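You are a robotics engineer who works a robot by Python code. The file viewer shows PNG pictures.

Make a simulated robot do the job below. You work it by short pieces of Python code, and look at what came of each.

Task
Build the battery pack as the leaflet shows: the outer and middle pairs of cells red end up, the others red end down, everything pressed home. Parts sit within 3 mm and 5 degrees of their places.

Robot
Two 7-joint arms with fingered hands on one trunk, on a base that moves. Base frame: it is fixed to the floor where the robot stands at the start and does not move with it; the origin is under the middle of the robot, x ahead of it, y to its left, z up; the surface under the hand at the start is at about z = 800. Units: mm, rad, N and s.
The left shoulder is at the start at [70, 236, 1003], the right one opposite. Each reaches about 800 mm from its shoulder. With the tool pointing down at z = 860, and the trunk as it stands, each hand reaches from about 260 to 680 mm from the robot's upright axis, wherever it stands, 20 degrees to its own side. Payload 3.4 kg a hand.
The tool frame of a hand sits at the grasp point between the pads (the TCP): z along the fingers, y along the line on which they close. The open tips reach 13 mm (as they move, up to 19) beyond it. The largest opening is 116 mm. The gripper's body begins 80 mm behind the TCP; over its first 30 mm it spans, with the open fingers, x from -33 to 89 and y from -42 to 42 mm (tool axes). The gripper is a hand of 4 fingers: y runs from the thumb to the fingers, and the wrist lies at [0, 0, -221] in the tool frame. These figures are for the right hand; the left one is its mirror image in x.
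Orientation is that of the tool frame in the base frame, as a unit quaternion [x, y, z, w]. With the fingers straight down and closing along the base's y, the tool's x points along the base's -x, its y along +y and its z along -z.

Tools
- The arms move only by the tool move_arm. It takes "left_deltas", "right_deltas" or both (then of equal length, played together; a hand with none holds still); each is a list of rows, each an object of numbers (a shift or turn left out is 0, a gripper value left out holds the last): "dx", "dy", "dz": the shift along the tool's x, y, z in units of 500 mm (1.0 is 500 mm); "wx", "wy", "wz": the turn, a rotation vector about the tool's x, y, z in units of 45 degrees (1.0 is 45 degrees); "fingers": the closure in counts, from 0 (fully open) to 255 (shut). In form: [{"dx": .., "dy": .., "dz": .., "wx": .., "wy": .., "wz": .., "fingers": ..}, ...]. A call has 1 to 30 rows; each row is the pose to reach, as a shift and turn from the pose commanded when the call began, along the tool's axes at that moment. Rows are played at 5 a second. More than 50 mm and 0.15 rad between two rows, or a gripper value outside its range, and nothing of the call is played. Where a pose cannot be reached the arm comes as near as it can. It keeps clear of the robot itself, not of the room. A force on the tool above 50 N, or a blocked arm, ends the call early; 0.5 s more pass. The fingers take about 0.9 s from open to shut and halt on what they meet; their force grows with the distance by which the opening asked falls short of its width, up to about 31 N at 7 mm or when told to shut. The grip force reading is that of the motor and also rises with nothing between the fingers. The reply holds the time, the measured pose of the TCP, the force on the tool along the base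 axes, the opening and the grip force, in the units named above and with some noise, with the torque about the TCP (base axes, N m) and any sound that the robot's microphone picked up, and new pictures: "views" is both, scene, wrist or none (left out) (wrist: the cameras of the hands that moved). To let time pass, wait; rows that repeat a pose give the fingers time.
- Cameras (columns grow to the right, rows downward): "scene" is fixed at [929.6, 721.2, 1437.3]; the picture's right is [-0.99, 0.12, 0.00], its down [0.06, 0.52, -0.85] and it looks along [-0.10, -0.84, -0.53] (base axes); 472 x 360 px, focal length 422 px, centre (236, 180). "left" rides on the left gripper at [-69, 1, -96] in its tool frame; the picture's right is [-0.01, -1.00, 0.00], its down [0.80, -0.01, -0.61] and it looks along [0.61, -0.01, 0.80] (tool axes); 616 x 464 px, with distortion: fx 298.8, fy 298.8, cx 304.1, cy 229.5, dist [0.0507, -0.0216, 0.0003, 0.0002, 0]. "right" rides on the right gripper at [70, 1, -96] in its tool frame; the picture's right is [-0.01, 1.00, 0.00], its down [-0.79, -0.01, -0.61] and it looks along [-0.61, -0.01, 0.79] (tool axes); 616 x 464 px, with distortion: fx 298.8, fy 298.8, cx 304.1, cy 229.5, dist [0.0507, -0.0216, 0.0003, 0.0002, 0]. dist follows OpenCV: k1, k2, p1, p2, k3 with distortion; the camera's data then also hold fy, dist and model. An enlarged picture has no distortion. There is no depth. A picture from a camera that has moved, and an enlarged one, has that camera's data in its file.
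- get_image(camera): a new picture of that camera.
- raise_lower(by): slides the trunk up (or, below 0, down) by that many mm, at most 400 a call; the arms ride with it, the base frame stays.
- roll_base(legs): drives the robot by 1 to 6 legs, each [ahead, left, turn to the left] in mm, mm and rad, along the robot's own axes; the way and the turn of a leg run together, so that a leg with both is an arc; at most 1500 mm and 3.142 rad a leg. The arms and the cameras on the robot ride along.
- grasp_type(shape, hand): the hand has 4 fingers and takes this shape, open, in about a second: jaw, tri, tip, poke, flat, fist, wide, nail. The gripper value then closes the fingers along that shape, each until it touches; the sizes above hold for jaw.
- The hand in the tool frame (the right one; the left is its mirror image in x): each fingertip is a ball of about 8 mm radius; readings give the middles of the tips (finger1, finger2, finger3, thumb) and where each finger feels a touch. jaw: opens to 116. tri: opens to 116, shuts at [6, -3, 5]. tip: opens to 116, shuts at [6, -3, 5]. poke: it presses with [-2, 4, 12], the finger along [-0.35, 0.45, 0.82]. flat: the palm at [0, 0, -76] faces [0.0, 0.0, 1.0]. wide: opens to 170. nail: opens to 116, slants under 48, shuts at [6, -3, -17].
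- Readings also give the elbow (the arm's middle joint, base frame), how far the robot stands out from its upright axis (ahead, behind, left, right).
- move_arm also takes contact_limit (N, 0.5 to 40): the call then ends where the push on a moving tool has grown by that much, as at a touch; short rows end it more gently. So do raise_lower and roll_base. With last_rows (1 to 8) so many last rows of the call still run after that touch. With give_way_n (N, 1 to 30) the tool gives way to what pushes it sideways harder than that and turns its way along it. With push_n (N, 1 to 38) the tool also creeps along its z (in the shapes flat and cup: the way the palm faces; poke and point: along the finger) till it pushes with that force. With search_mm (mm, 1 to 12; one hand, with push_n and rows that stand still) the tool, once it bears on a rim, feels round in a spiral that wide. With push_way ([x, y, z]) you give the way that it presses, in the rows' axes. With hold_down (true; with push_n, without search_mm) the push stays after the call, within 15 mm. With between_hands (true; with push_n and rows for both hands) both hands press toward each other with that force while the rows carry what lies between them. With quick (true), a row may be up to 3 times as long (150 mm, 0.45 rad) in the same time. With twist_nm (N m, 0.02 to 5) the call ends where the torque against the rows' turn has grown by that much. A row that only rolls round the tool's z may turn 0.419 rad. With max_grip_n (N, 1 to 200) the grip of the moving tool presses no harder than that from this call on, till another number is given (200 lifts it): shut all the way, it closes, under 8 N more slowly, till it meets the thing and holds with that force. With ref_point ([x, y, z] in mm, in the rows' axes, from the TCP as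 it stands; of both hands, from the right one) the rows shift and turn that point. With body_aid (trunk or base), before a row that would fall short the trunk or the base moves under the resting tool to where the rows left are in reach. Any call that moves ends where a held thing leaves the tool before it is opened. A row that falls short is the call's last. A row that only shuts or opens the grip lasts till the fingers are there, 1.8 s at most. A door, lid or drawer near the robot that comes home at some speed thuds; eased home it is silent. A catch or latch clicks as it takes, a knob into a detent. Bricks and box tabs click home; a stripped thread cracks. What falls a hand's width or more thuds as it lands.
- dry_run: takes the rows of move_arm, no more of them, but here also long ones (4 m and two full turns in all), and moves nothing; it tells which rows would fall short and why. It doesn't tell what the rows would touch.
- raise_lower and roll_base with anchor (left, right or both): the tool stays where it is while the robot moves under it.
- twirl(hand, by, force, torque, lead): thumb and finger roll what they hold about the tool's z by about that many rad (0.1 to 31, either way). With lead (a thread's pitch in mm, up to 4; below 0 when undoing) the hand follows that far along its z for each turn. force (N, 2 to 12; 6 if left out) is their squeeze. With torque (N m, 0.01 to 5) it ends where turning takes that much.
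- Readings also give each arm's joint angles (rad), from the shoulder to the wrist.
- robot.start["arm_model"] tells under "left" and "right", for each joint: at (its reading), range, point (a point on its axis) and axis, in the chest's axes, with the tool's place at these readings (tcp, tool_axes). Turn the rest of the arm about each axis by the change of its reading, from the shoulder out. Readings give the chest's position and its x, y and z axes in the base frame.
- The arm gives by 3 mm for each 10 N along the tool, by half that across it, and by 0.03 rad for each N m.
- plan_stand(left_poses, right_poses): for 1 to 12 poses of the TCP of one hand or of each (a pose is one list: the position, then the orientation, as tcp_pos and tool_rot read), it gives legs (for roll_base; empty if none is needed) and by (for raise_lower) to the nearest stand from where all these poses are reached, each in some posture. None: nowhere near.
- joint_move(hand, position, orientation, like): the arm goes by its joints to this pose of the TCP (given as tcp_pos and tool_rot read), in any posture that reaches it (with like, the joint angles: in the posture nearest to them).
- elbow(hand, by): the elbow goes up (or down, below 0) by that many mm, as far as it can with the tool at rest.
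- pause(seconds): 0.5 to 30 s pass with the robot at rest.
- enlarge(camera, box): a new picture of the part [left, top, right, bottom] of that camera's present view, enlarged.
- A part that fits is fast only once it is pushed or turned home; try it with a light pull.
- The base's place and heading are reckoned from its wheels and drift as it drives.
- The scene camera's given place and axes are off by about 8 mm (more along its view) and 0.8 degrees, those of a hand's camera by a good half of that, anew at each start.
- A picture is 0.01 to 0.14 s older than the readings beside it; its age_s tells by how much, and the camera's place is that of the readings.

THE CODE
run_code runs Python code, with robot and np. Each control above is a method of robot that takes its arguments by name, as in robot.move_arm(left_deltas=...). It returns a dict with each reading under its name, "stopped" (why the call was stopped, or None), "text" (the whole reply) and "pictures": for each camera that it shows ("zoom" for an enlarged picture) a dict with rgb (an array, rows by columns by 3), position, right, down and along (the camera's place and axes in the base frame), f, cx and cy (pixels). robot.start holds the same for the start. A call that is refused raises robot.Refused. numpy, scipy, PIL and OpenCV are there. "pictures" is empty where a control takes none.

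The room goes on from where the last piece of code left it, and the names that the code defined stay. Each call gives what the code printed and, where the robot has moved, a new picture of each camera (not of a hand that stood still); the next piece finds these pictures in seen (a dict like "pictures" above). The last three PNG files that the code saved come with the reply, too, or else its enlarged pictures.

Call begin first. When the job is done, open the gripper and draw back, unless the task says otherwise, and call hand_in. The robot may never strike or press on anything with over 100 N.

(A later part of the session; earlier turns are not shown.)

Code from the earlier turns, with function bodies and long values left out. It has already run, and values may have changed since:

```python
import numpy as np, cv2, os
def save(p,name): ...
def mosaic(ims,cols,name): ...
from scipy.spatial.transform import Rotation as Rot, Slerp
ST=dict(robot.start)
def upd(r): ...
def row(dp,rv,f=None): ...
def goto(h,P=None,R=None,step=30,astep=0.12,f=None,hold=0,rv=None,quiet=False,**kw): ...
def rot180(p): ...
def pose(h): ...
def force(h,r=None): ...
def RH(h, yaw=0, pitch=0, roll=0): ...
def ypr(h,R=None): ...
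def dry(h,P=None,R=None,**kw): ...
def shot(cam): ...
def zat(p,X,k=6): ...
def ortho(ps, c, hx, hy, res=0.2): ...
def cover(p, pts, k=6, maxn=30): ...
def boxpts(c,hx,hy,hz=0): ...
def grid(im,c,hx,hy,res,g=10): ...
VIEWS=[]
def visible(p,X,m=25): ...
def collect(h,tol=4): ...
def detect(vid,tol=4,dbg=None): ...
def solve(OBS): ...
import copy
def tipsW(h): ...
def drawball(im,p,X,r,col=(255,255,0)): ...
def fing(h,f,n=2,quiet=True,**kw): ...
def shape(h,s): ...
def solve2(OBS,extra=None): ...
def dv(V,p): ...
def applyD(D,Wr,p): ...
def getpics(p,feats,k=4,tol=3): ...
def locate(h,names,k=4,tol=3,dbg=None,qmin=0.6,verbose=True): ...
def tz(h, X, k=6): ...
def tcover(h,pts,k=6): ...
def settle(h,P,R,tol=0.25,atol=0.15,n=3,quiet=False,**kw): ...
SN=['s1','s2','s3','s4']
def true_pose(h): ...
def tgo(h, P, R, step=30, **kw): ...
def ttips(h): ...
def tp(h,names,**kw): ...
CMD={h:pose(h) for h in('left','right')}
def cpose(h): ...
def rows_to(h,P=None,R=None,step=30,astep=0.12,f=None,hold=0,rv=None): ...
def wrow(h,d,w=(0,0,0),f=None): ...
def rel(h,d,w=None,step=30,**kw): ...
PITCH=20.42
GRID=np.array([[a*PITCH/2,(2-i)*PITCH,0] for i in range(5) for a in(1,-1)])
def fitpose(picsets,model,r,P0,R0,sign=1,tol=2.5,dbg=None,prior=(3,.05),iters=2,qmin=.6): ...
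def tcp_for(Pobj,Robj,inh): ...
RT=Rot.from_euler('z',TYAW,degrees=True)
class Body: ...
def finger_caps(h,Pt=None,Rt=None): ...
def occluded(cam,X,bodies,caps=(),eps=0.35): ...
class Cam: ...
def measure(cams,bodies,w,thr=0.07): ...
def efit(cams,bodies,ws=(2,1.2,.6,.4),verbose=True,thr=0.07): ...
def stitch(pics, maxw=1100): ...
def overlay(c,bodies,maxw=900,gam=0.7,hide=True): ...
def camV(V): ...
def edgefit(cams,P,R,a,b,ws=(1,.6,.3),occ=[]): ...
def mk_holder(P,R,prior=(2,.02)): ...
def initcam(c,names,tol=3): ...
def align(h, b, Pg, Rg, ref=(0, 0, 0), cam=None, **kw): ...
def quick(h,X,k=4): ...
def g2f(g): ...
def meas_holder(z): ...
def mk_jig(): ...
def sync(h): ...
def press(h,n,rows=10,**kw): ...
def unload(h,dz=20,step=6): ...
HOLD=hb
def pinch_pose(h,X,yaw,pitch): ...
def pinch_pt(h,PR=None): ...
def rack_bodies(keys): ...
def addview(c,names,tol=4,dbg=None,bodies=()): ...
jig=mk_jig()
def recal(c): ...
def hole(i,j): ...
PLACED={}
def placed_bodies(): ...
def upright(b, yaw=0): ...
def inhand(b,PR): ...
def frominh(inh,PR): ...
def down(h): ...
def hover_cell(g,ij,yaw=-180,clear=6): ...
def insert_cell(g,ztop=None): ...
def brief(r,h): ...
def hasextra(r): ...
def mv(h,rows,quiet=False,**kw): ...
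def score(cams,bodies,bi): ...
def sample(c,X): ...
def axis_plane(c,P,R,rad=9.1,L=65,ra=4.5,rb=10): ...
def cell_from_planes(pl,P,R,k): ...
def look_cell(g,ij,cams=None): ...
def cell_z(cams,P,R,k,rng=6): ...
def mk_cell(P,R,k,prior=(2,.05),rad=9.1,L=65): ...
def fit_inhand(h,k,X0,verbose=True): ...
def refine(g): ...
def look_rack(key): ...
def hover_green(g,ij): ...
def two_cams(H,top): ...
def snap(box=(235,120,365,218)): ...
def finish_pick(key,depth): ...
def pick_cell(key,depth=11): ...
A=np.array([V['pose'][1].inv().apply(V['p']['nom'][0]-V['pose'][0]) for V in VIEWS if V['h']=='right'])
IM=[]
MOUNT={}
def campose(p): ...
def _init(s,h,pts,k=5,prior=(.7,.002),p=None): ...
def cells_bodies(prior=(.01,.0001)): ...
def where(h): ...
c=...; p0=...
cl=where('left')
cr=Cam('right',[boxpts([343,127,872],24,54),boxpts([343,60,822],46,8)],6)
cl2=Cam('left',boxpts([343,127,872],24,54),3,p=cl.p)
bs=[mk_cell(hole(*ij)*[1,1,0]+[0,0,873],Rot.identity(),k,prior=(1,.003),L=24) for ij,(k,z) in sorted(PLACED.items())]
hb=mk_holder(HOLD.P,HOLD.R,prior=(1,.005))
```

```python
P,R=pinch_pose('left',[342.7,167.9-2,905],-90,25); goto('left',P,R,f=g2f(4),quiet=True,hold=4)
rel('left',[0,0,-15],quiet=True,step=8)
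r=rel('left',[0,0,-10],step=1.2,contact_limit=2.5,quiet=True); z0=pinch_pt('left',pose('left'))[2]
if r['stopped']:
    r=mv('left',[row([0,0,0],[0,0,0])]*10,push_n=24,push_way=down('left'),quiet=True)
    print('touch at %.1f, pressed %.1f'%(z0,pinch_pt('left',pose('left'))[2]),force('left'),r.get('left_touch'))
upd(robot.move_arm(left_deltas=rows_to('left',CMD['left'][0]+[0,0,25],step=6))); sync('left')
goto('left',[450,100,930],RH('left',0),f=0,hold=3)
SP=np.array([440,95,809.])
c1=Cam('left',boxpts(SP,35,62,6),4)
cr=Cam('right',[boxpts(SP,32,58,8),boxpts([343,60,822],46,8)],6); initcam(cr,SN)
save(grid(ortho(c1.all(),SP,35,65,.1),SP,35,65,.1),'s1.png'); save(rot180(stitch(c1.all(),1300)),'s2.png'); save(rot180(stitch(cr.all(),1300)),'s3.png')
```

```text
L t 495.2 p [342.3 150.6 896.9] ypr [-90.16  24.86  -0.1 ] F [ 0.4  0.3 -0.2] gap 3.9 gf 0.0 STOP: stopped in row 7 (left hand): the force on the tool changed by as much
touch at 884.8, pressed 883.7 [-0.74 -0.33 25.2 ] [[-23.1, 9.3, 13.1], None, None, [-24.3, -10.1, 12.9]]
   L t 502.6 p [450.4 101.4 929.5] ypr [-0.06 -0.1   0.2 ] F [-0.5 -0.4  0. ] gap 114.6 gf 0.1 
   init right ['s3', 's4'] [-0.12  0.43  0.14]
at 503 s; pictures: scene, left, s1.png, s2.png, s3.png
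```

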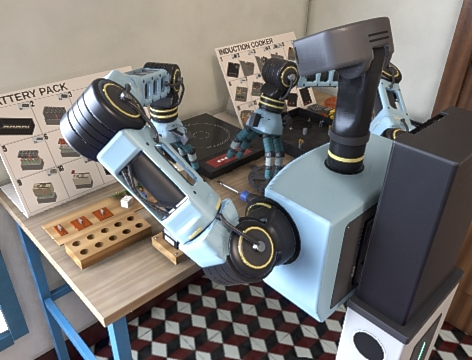

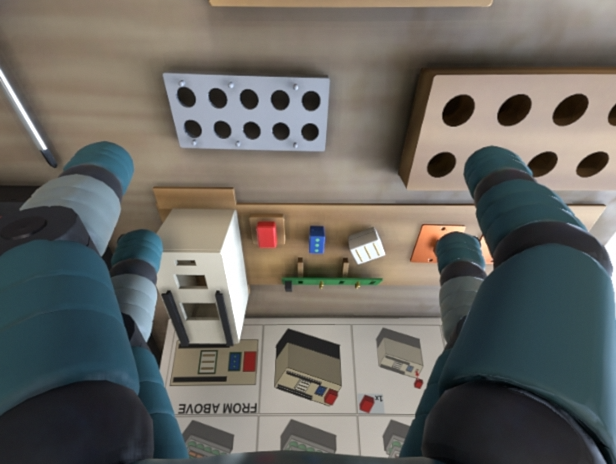

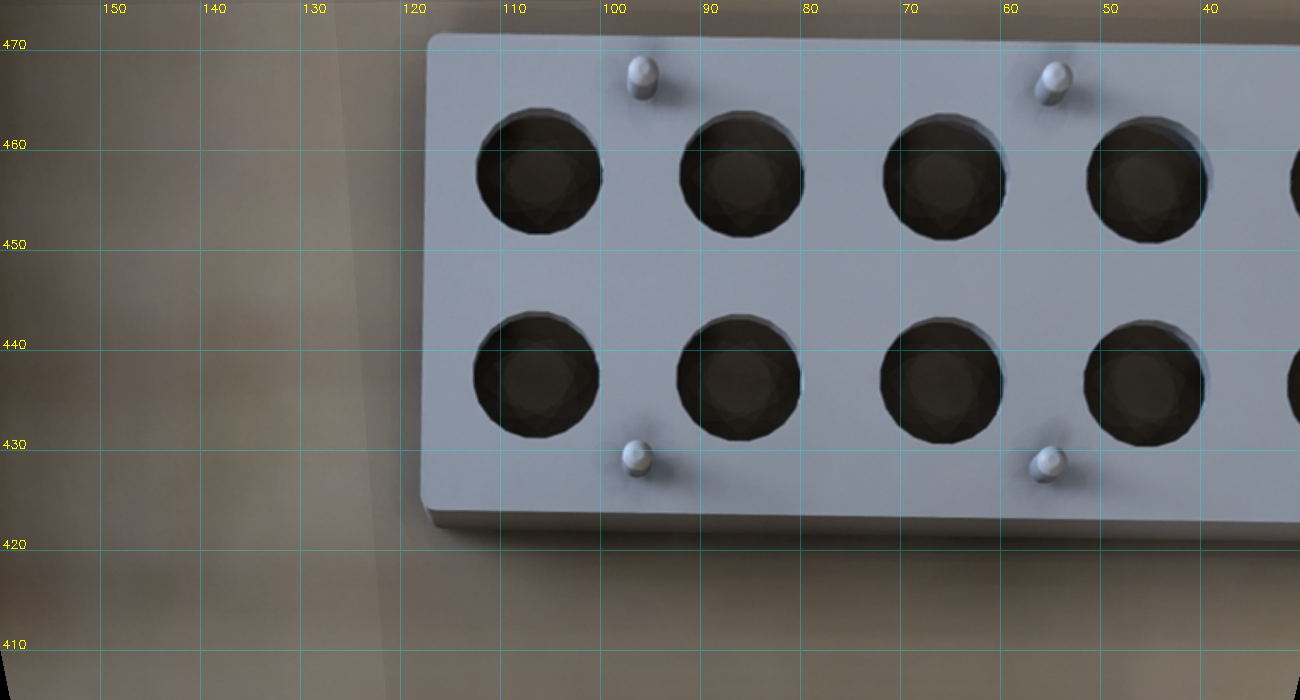

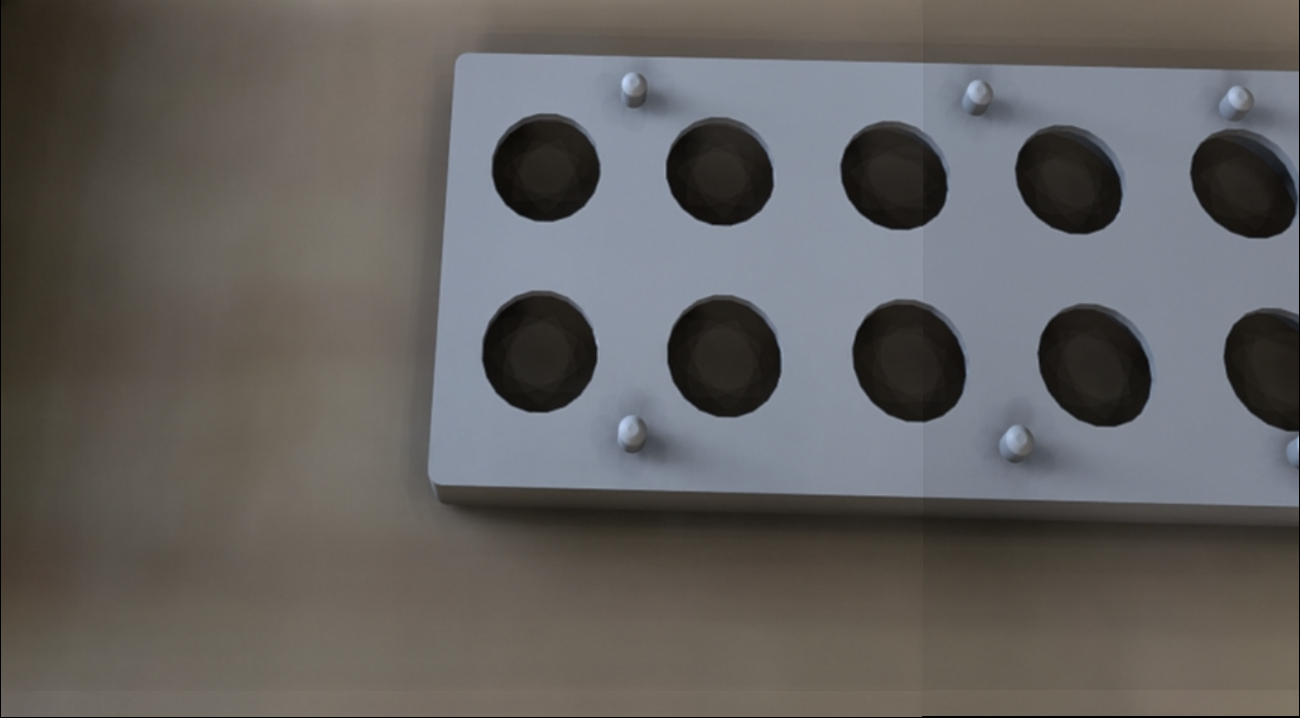

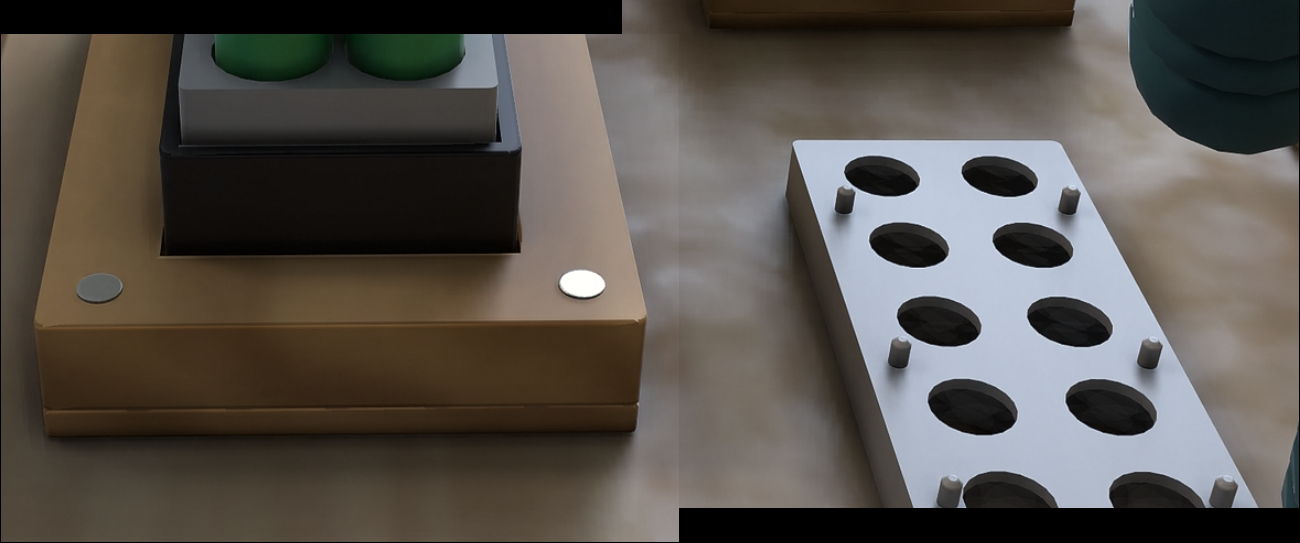

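```python
PEGS=np.array([[a*19.0,y,0] for y in(2*PITCH,.5*PITCH,-1.5*PITCH) for a in(1,-1)])
def mk_spacer(P,R,prior=(2,.02),th=9.5,pegs=True):
    b=Body('spacer',P,R,prior); b.box(47.8,104.6,-th,0,vert=False)
    for g in GRID: b.circ(g,6.4,n=16)
    if pegs:
        for p in PEGS: b.cylinder(p[:2],1.5,0,4.2,step=1)
    return b
SP=np.array([446.9,65.7,808.6])
c1=Cam('left',boxpts(SP,30,58,6),4); cr=Cam('right',[boxpts(SP,30,58,8),boxpts([343,60,822],46,8)],6); initcam(cr,SN)
sp=mk_spacer(SP,Rot.from_euler('z',179.3,degrees=True))
efit([c1,cr],[jig,sp])
def probe(cams,b,a0,a1,ws=(1.5,.8,.4),zonly=True,occ=[]):
    e=Body('e',b.P,b.R,prior=([.001,.001,2] if zonly else 2,.00001)).seg(a0,a1,step=1); pr=[c.prior for c in cams]; Ds=[c.D.copy() for c in cams]
    cc=[]
    for c in cams:
        d=copy.copy(c); d.pics=c.all(); d.D=np.zeros(6); d.prior=(.001,.00001); cc.append(d)
    st=efit(cc,[e]+occ,ws,verbose=False); v=np.concatenate([v for k,v in st.items() if k[1]=='e'])
    return b.R.inv().apply(e.P-b.P)+(np.array(a0)+a1)/2,len(v),round(float(np.mean(np.abs(v)<.1)),2)
print(probe([cr],sp,[-22,52.3,-9.5],[22,52.3,-9.5]),probe([cr,c1],sp,[23.9,-50,-9.5],[23.9,50,-9.5]))
mosaic([overlay(c1,[sp],900),overlay(cr,[jig,sp],1100)],1,'s4.png')
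```

```text
init right ['s3', 's4'] [-0.12  0.43  0.14]
  edges {('left', 'spacer'): (345, 0.78), ('right', 'jig'): (125, 0.73), ('right', 'spacer'): (367, 0.9)}
   spacer P [446.79  66.74 810.02] yaw,ry,rx [179.17   0.03  -0.13] sd [0.1  0.27 0.22] [0.09 0.1  0.06]
   cam left tcp off [-0.4   1.22  1.45] [ 0.07  0.01 -0.02]
   cam right tcp off [-0.03 -0.21  0.43] [ 0.06  0.07 -0.04]
(array([ 0.  , 52.3 , -9.75]), 38, 0.63) (array([ 23.9 ,   0.  , -10.77]), 193, 0.81)
at 503 s; pictures: s4.png
```

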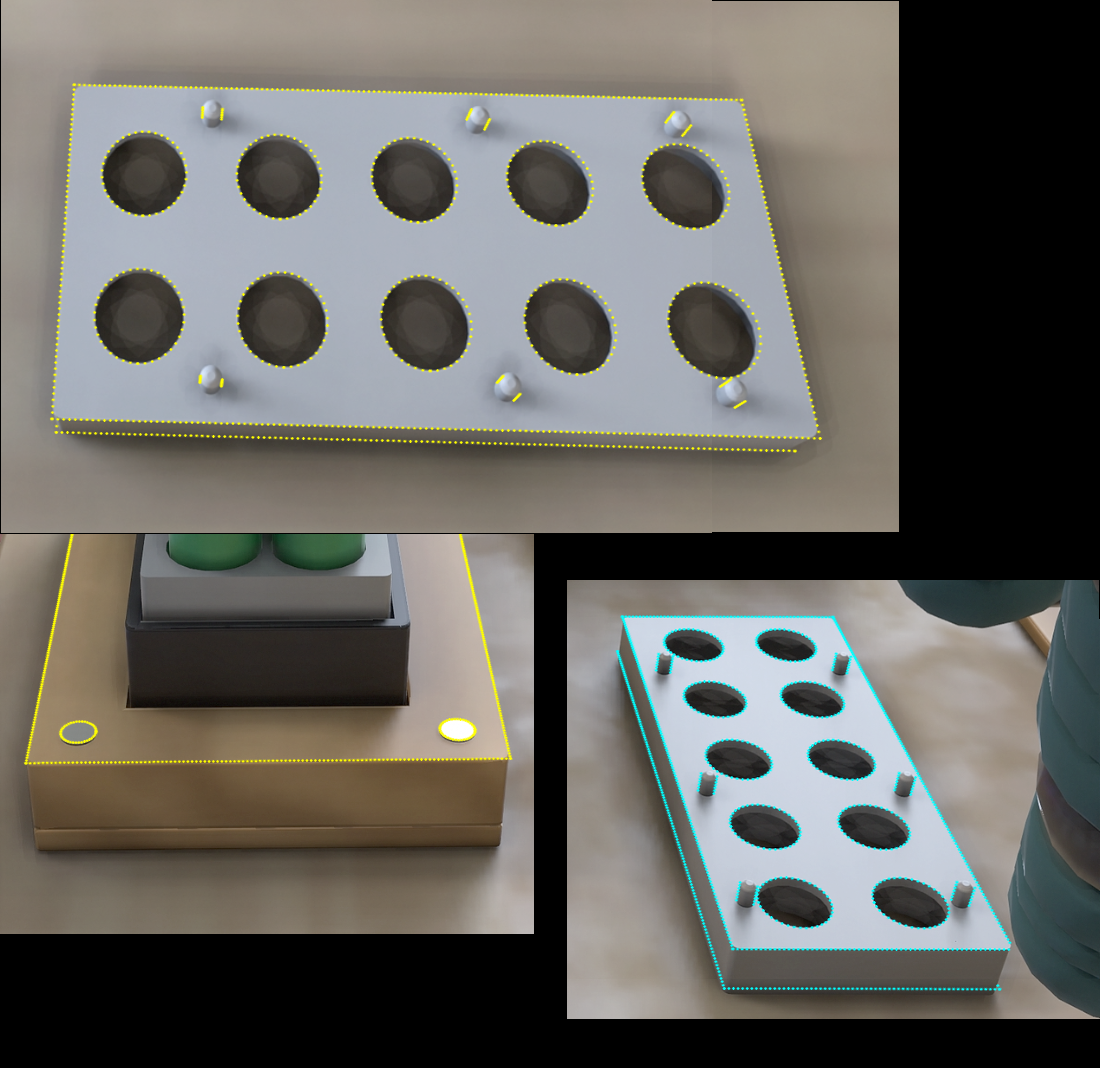

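```python
goto('right',[330,-140,960],RH('right',90,20))
goto('left',[447,80,930],RH('left',-90),f=g2f(62),quiet=True)
goto('left',[447,70,930],RH('left',-180),quiet=True)
print(dry('left',[446.8,66.5,815],RH('left',-270.83))[:-1])
goto('left',[446.8,66.5,925],RH('left',-270.83))
goto('left',[446.8,66.5,835],RH('left',-270.83),step=20)
c=Cam('left',boxpts(sp.P,26,54),2.5,prior=(.001,.00001)); s2=mk_spacer(sp.P,sp.R,th=10.3); efit([c],[s2],ws=(2.5,1.5,.6,.4))
print('cam tcp',c.P0,'cmd',CMD['left'][0],ST['left_joint angles'])
d=s2.P-c.P0; yaw=s2.R.as_euler('ZYX',degrees=True)[0]-180-(ypr('left',c.R0)[0]-90); print(d,yaw)
rel('left',[d[0],d[1],-16],[0,0,yaw],step=8,alpha=0)
r=rel('left',[0,0,-8],step=1,contact_limit=2.5); print(r.get('left_touch'))
```

```text
R t 503.8 p [ 329.2 -140.8  959.8] ypr [89.97 20.11 -0.41] F [ 0.3  0.2 -1. ] gap 115.7 gf 0.0 
['every row is in reach']
   L t 513.6 p [447.6  65.6 923.7] ypr [89.21 -0.07  0.14] F [ 0.3 -0.5  1. ] gap 61.2 gf 0.0 
   L t 515.0 p [445.8  66.7 835.1] ypr [89.32  0.07  0.22] F [ 1.2 -0.2 -0.5] gap 61.2 gf 0.2 
  edges {('left', 'spacer'): (325, 0.84)}
   spacer P [447.1   66.06 808.27] yaw,ry,rx [179.25   0.04   0.01] sd [0.02 0.04 0.08] [0.09 0.21 0.04]
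   cam left tcp off [-0.  0.  0.] [ 0.  0. -0.]
cam tcp [445.23  66.17 833.1 ] cmd [446.5   66.57 835.03] [1.785, 0.508, -1.655, 1.765, -1.382, 1.555, -1.906]
[  1.87  -0.11 -24.84] -0.11011120329561663
   L t 516.1 p [447.8  66.3 819.4] ypr [89.32  0.04  0.11] F [-0.6  0.3  0.5] gap 61.2 gf 0.0 
   L t 518.3 p [446.9  66.9 813.2] ypr [89.32  0.04  0.11] F [ 0.4 -0.9  1.8] gap 61.2 gf 0.0 STOP: stopped in row 8 (left hand): the force on the tool changed by as much
[None, [18.7, 42.4, 13.3], [18.7, -43.0, 12.7], None]
at 518 s; pictures: scene, right, left, 1010_zoom.png, 1011_zoom.png
```

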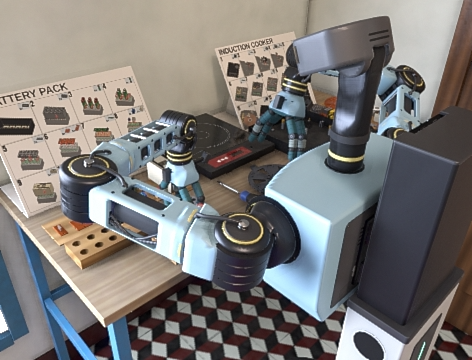

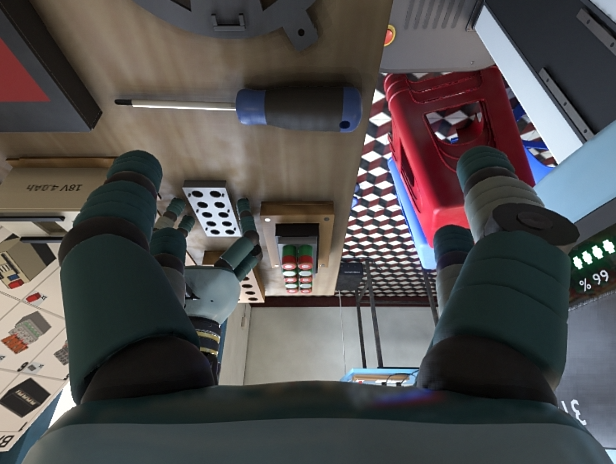

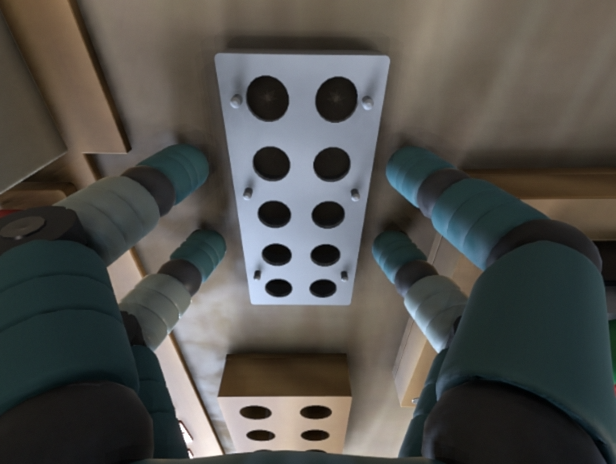

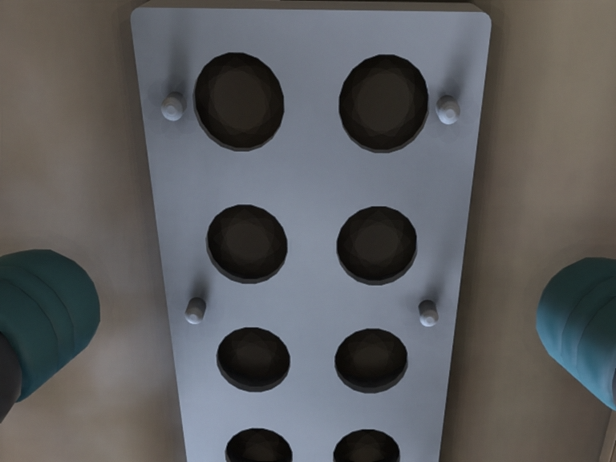

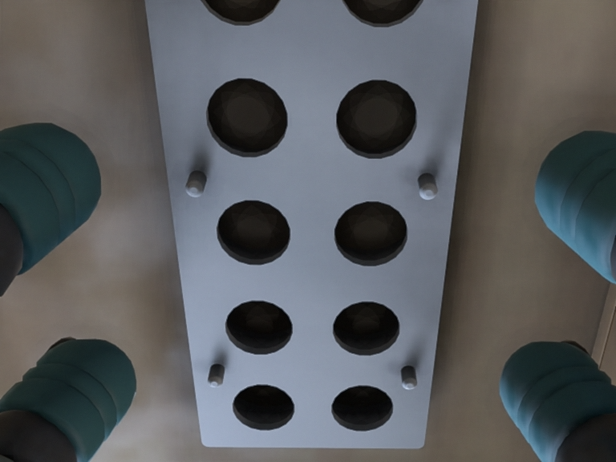

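```python
r=fing('left',255,n=4,quiet=False,max_grip_n=12); print(r.get('left_touch'))
r=rel('left',[0,0,10],step=2.5); print(r.get('left_touch'))
def inh_fit(h,mk,P,R,pts,k=2.5,ws=(2.5,1.5,.6,.4)):
    c=Cam(h,pts,k,prior=(.001,.00001)); b=mk(P,R); efit([c],[b],ws=ws); return b,c
P0=pose('left')[0]+[0,0,-3.5]
s2,c=inh_fit('left',lambda P,R:mk_spacer(P,R,th=10.3),P0,sp.R,boxpts(P0,26,54)); INH=inhand(s2,(c.P0,c.R0)); print(INH[0])
save(overlay(c,[s2],700),'s5.png')
```

```text
L t 520.5 p [447.2  67.2 813.6] ypr [89.21 -0.    0.  ] F [ 1.4 -0.5  1. ] gap 42.2 gf 11.9 
[[-18.9, 26.5, 4.5], [18.3, 25.2, 6.4], [19.0, -24.0, 3.9], [-17.9, -21.5, 4.4]]
   L t 521.7 p [448.5  65.7 822.1] ypr [89.21 -0.07  0.14] F [-0.5  0.1 -0.2] gap 42.2 gf 11.8 
[[-18.6, 26.4, 4.1], [17.6, 23.8, 6.2], [19.1, -23.7, 4.4], [-17.6, -22.2, 3.5]]
  edges {('left', 'spacer'): (318, 0.92)}
   spacer P [449.43  66.39 817.8 ] yaw,ry,rx [-177.94   -0.15    0.5 ] sd [0.02 0.03 0.07] [0.08 0.17 0.04]
   cam left tcp off [-0. -0.  0.] [ 0.  0. -0.]
[-0.04  1.77  3.74]
at 522 s; pictures: scene, left, s5.png
```

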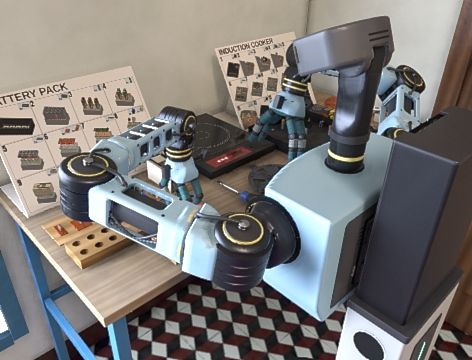

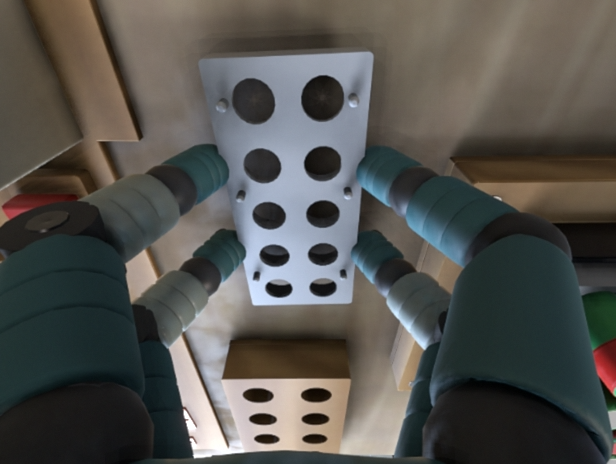

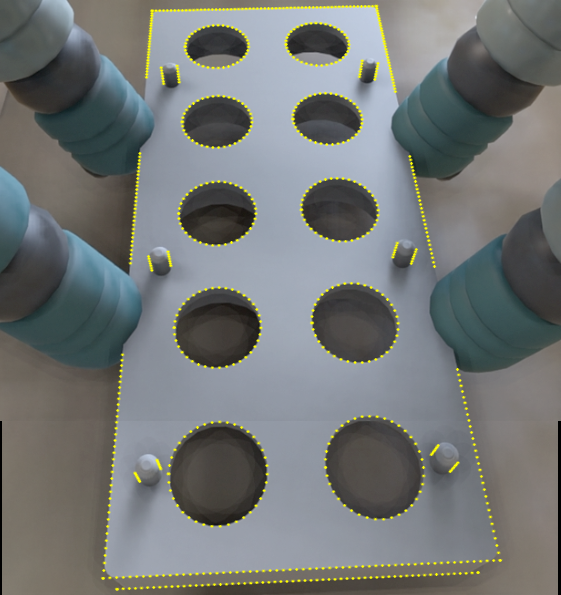

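```python
rel('left',[0,0,100],step=15,quiet=True)
goto('left',[440,100,925],RH('left',-180),quiet=True,astep=.1)
goto('left',[420,127,925],RH('left',-92.7),quiet=True,astep=.1)
PC=np.array([342.7,127.0,873.5])
Pg,Rg=tcp_for(PC+[0,0,10.3+8],RT,INH); print(Pg,ypr('left',Rg))
goto('left',Pg+[0,0,25],Rg,step=20,quiet=True); goto('left',Pg,Rg,step=8)
goto('right',[343,-75,925],RH('right',90,24))
def cell_sides():
    out=[]
    for (i,j),(k,z) in sorted(PLACED.items()):
        b=Body('c',PC+RT.apply([(j-.5)*PITCH,(2-i)*PITCH,0]),prior=(.01,.0001)); b.cylinder((0,0),9.1,-25,0,edges=False); out.append(b)
    return out
def look_spacer():
    cl=Cam('left',[boxpts(PC+[0,0,15],26,54),boxpts([343,190,822],44,8)],2.5); cr=Cam('right',[boxpts(PC+[0,0,8],26,54,10),boxpts([343,60,822],46,8)],6); initcam(cr,SN)
    P,R=frominh(INH,(cl.P0,cl.R0)); s=mk_spacer(P,R,th=10.3); cs=cell_sides()
    blk=Body('blk',HOLD.P,RT,prior=(.01,.0001)); blk.box(54,110,-40,-10,edges=False); blk.box(48,104,-10,0,edges=False)
    efit([cl,cr],[jig,s,blk]+cs,ws=(2.5,1.5,.6,.4)); return s,cl,cr,[jig,s,blk]+cs
s,cl,cr,bs=look_spacer(); mosaic([overlay(cl,bs,800),overlay(cr,bs,1000)],2,'s6.png')
```

```text
[344.47 126.9  895.54] [-92.62   0.37  -0.07]
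   L t 533.8 p [345.4 127.7 895.7] ypr [-92.6    0.44  -0.13] F [ 1.1 -0.4  0. ] gap 42.6 gf 12.3 
   R t 534.9 p [342.8 -76.1 926.4] ypr [89.98 23.72  0.12] F [-0.3 -0.5 -0.6] gap 115.7 gf 0.1 
   init right ['s1', 's3', 's4'] [0.57 0.25 0.1 ]
  edges {('left', 'jig'): (71, 0.68), ('left', 'spacer'): (293, 0.87), ('right', 'jig'): (220, 0.76), ('right', 'spacer'): (279, 0.86)}
   spacer P [343.77 127.2  891.65] yaw,ry,rx [-0.1   0.02 -0.59] sd [0.07 0.09 0.06] [0.04 0.1  0.04]
   cam left tcp off [ 1.08 -0.5   0.07] [-0.03 -0.08  0.04]
   cam right tcp off [ 0.51 -0.34  0.54] [-0.04 -0.03  0.05]
at 535 s; pictures: scene, right, left, s6.png
```

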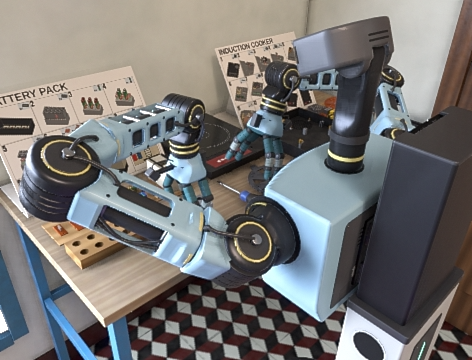

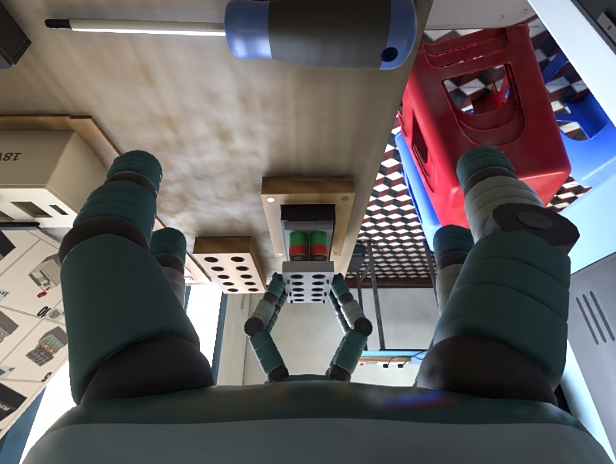

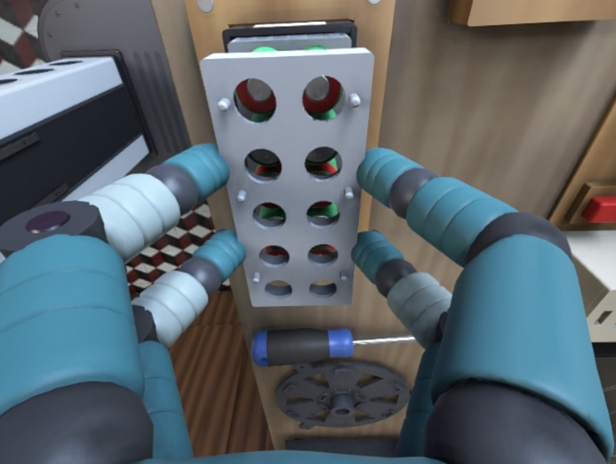

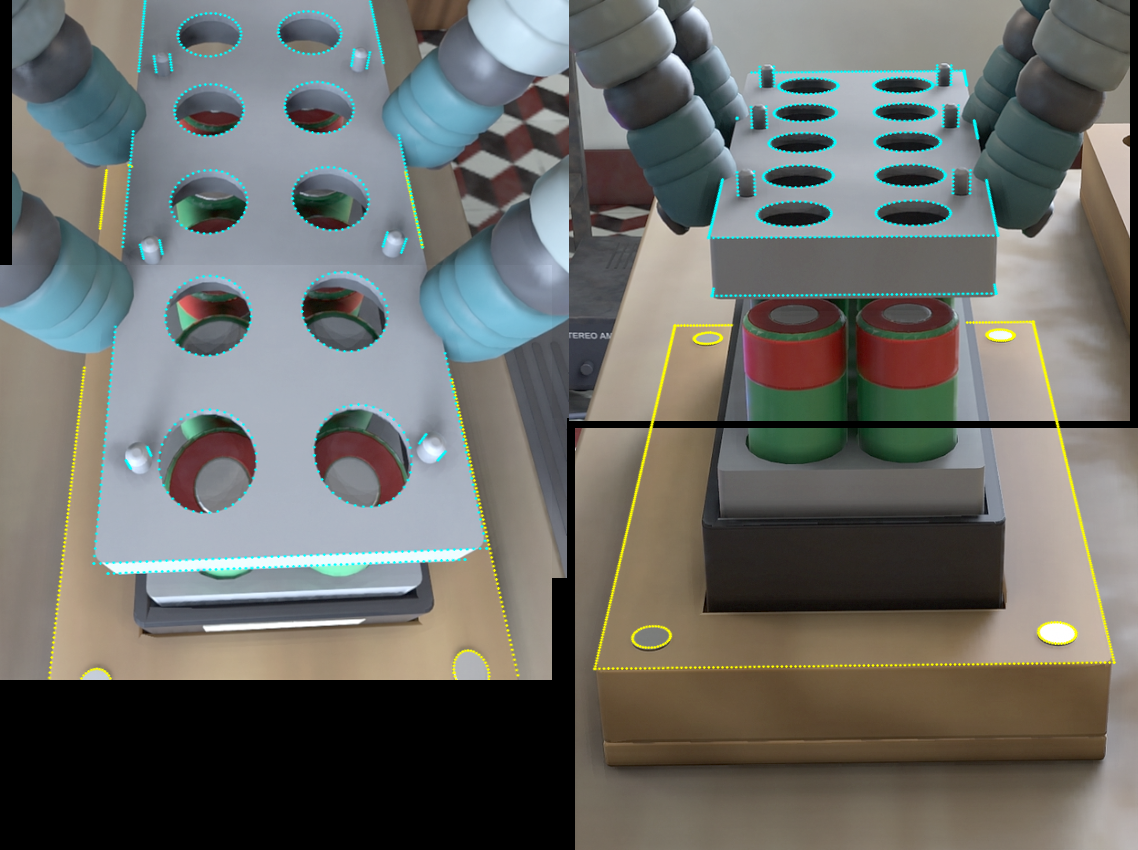

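```python
RP=Rot.from_euler('z',0.3,degrees=True); PC=np.array([342.65,127.0,873.5])
INH=inhand(s,cl.tcp())
align('left',s,PC+[0,0,10.3+2.5],RP,cam=cl)
r=rel('left',[0,0,-12],step=1,contact_limit=3,alpha=0); print(r.get('left_touch'))
s,cl,cr,bs=look_spacer(); mosaic([overlay(cl,bs,800),overlay(cr,bs,1000)],2,'s7.png')
```

```text
align: shift [-1.12 -0.23 -5.35] turn [ 0.59 -0.02  0.4 ]
   L t 535.8 p [342.8 126.6 888.9] ypr [-92.34   0.03   0.11] F [-1.  -1.2  0. ] gap 42.6 gf 12.3 
   L t 538.7 p [344.1 127.3 878.6] ypr [-92.13  -0.     0.  ] F [-0.4  0.3  2.3] gap 42.8 gf 12.5 
[[-18.5, 25.6, 3.7], [17.9, 23.3, 4.1], [18.9, -24.4, 3.9], [-18.3, -22.4, 4.0]]
   init right ['s1', 's3', 's4'] [-1.37  0.11  0.58]
  edges {('left', 'jig'): (67, 0.96), ('left', 'spacer'): (307, 0.88), ('right', 'jig'): (204, 0.74), ('right', 'spacer'): (266, 0.83)}
   spacer P [342.49 127.45 875.34] yaw,ry,rx [ 0.35 -0.01  0.03] sd [0.06 0.07 0.05] [0.04 0.1  0.04]
   cam left tcp off [0.67 0.21 1.4 ] [-0.01 -0.01  0.07]
   cam right tcp off [-1.43 -0.52  0.98] [ 0.05  0.06 -0.01]
at 539 s; pictures: scene, left, s7.png
```

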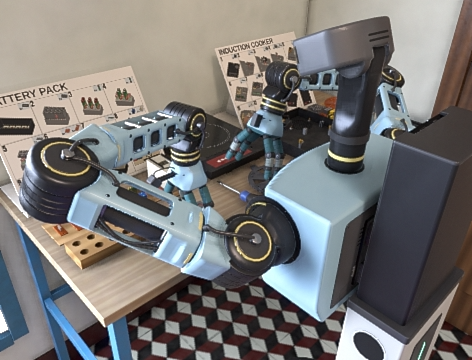

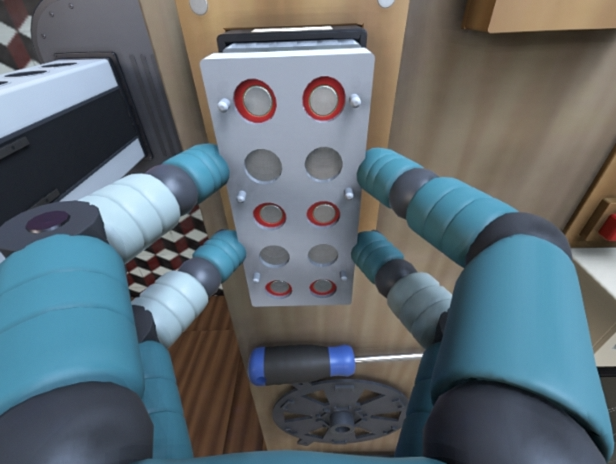

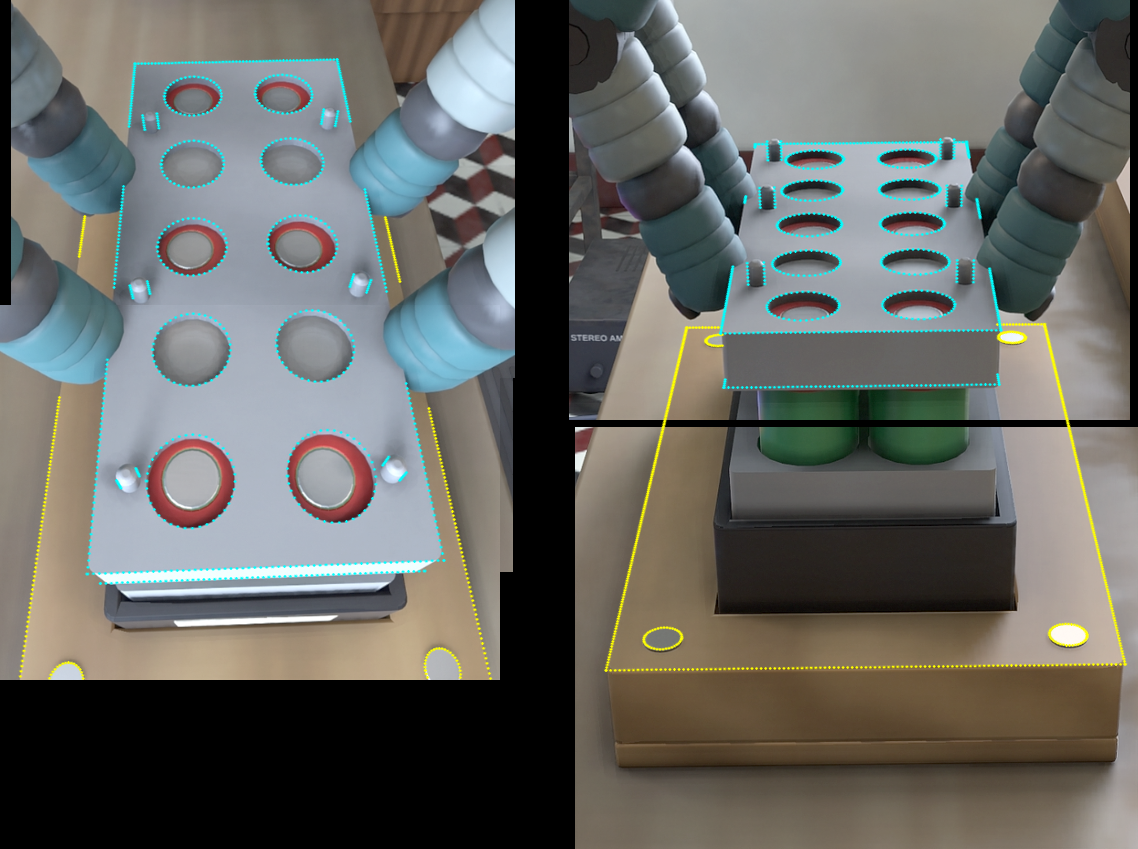

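```python
fing('left',g2f(62),n=3)
rel('left',[0,0,25],step=8,quiet=True)
goto('left',[342.6,127.3+10.2,903],RH('left',-89.7),f=g2f(4),hold=5)
r=rel('left',[0,0,-16],step=1.2,contact_limit=2.5)
if r['stopped']: r=press('left',28,12)
def lift(h,dz,step=6):
    r=upd(robot.move_arm(**{h+'_deltas':rows_to(h,CMD[h][0]+[0,0,dz],step=step)})); sync(h); brief(r,h); return r
lift('left',30)
goto('left',[350,127,950],RH('left',0),f=0,hold=3)
def pack_block():
    blk=Body('blk',[342.6,127.1,848.4],RT,prior=(.01,.0001)); blk.box(54,110,-40,-10,edges=False); blk.box(48,104,-10,0,edges=False); blk.box(39,100,0,18,edges=False); return blk
cl=Cam('left',boxpts([343,127,850],46,70,25),3); cr=Cam('right',np.r_[boxpts(PC+[0,0,8],26,54,10),boxpts([343,60,822],46,8)],6); initcam(cr,SN); initcam(cl,['s2','s3'])
SPC=mk_spacer(s.P,s.R,th=10.3); blk=pack_block(); efit([cl,cr],[jig,SPC,blk]); mosaic([overlay(cl,[jig,SPC,blk],1000),overlay(cr,[jig,SPC,blk],900)],2,'s8.png')
```

```text
L t 543.3 p [343.7 137.5 902.8] ypr [-89.84  -0.11   0.04] F [-0.2 -1.2  0.1] gap 21.3 gf 0.1 
   L t 546.6 p [343.  137.8 890. ] ypr [-89.84  -0.11   0.04] F [-0.3 -0.8  1.1] gap 4.5 gf 0.1 STOP: stopped in row 14 (left hand): the force on the tool changed by as muc
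   L t 549.6 p [344.9 136.1 887.9] ypr [-89.84  -0.07   0.51] F [ 0.6  0.7 28.1] gap 5.5 gf 6.7 
   touch [None, None, None, [-19.4, -4.6, 8.6]]
   L t 551.0 p [343.6 135.9 894.6] ypr [-89.84  -0.07   0.14] F [-0.   0.5  0.4] gap 3.5 gf 0.1 STOP: stopped in row 5 (left hand): the held thing left the tool; the comman
   L t 554.5 p [350.  128.2 948.1] ypr [-0.21 -0.31 -0.16] F [ 0.3 -0.1  0.3] gap 115.3 gf 0.0 
   init right ['s1', 's3', 's4'] [-1.38  0.1   0.53]
   init left ['s2', 's3'] [-0.03  0.47  0.42]
  edges {('left', 'jig'): (142, 0.8), ('left', 'spacer'): (362, 0.82), ('right', 'jig'): (187, 0.82), ('right', 'spacer'): (316, 0.88)}
   spacer P [342.25 127.22 875.37] yaw,ry,rx [0.4  0.08 0.02] sd [0.05 0.08 0.05] [0.04 0.1  0.03]
   cam left tcp off [0.12 0.4  0.3 ] [0.05 0.06 0.06]
   cam right tcp off [-1.44 -0.41  0.94] [0.05 0.04 0.01]
at 555 s; pictures: scene, left, s8.png
```

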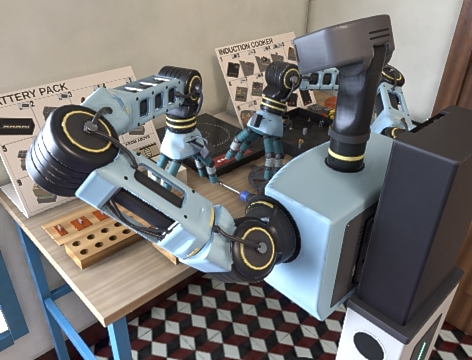

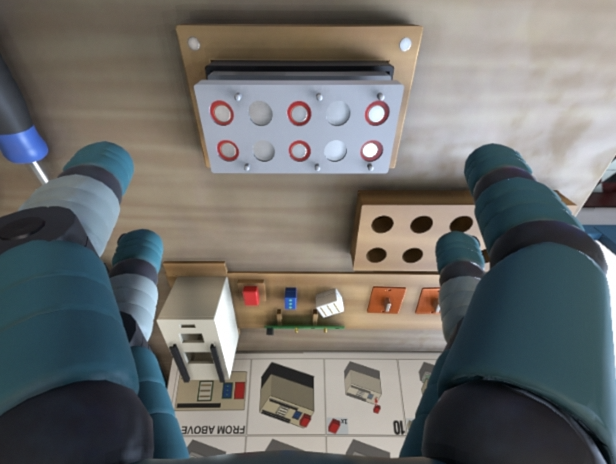

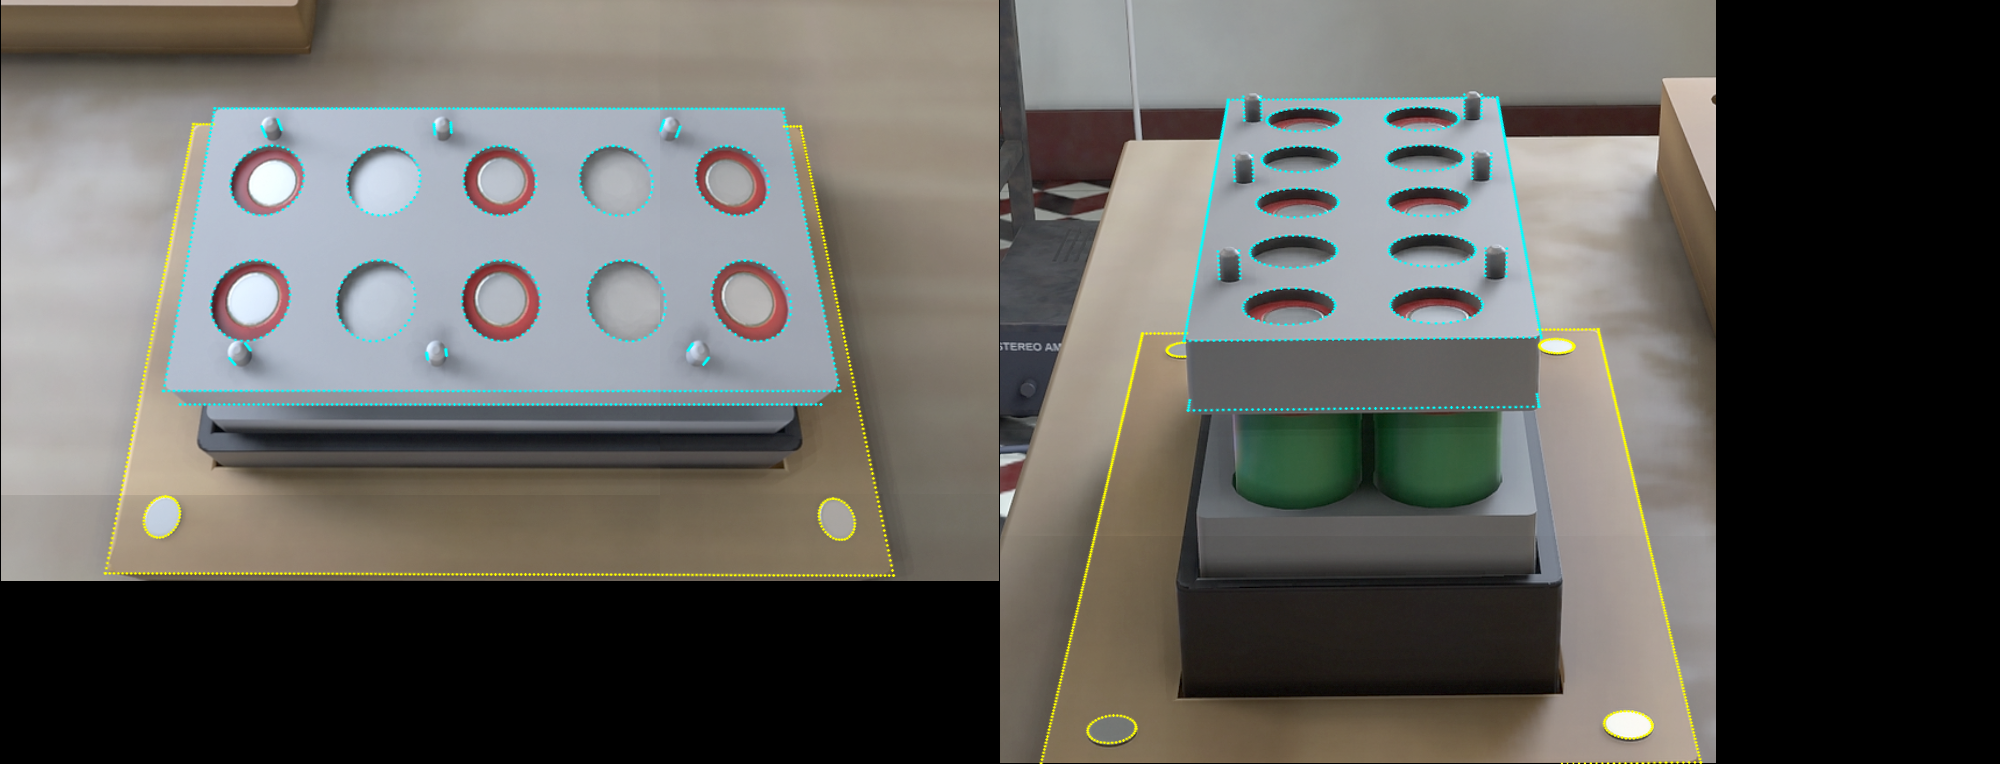

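```python
goto('left',[570,275,900],RH('left',0))
PL=np.array([560,275,804.])
c1=Cam('left',boxpts(PL,30,75,8),4.5)
save(grid(ortho(c1.all(),PL,32,80,.1),PL,32,80,.1),'p1.png')
goto('left',[560,300,890],RH('left',-90,15))
c2=Cam('left',boxpts(PL,30,75,8),4)
save(rot180(stitch(c2.all(),1300)),'p2.png')
```

```text
L t 557.6 p [570.2 275.  900.7] ypr [ 0.2 -0.1  0.2] F [ 0.9 -0.  -0.8] gap 115.3 gf 0.0 
   L t 560.8 p [560.3 300.5 890.2] ypr [-90.12  14.93  -0.17] F [-0.3  0.4 -0.5] gap 115.3 gf 0.1
at 561 s; pictures: scene, left, p1.png, p2.png
```

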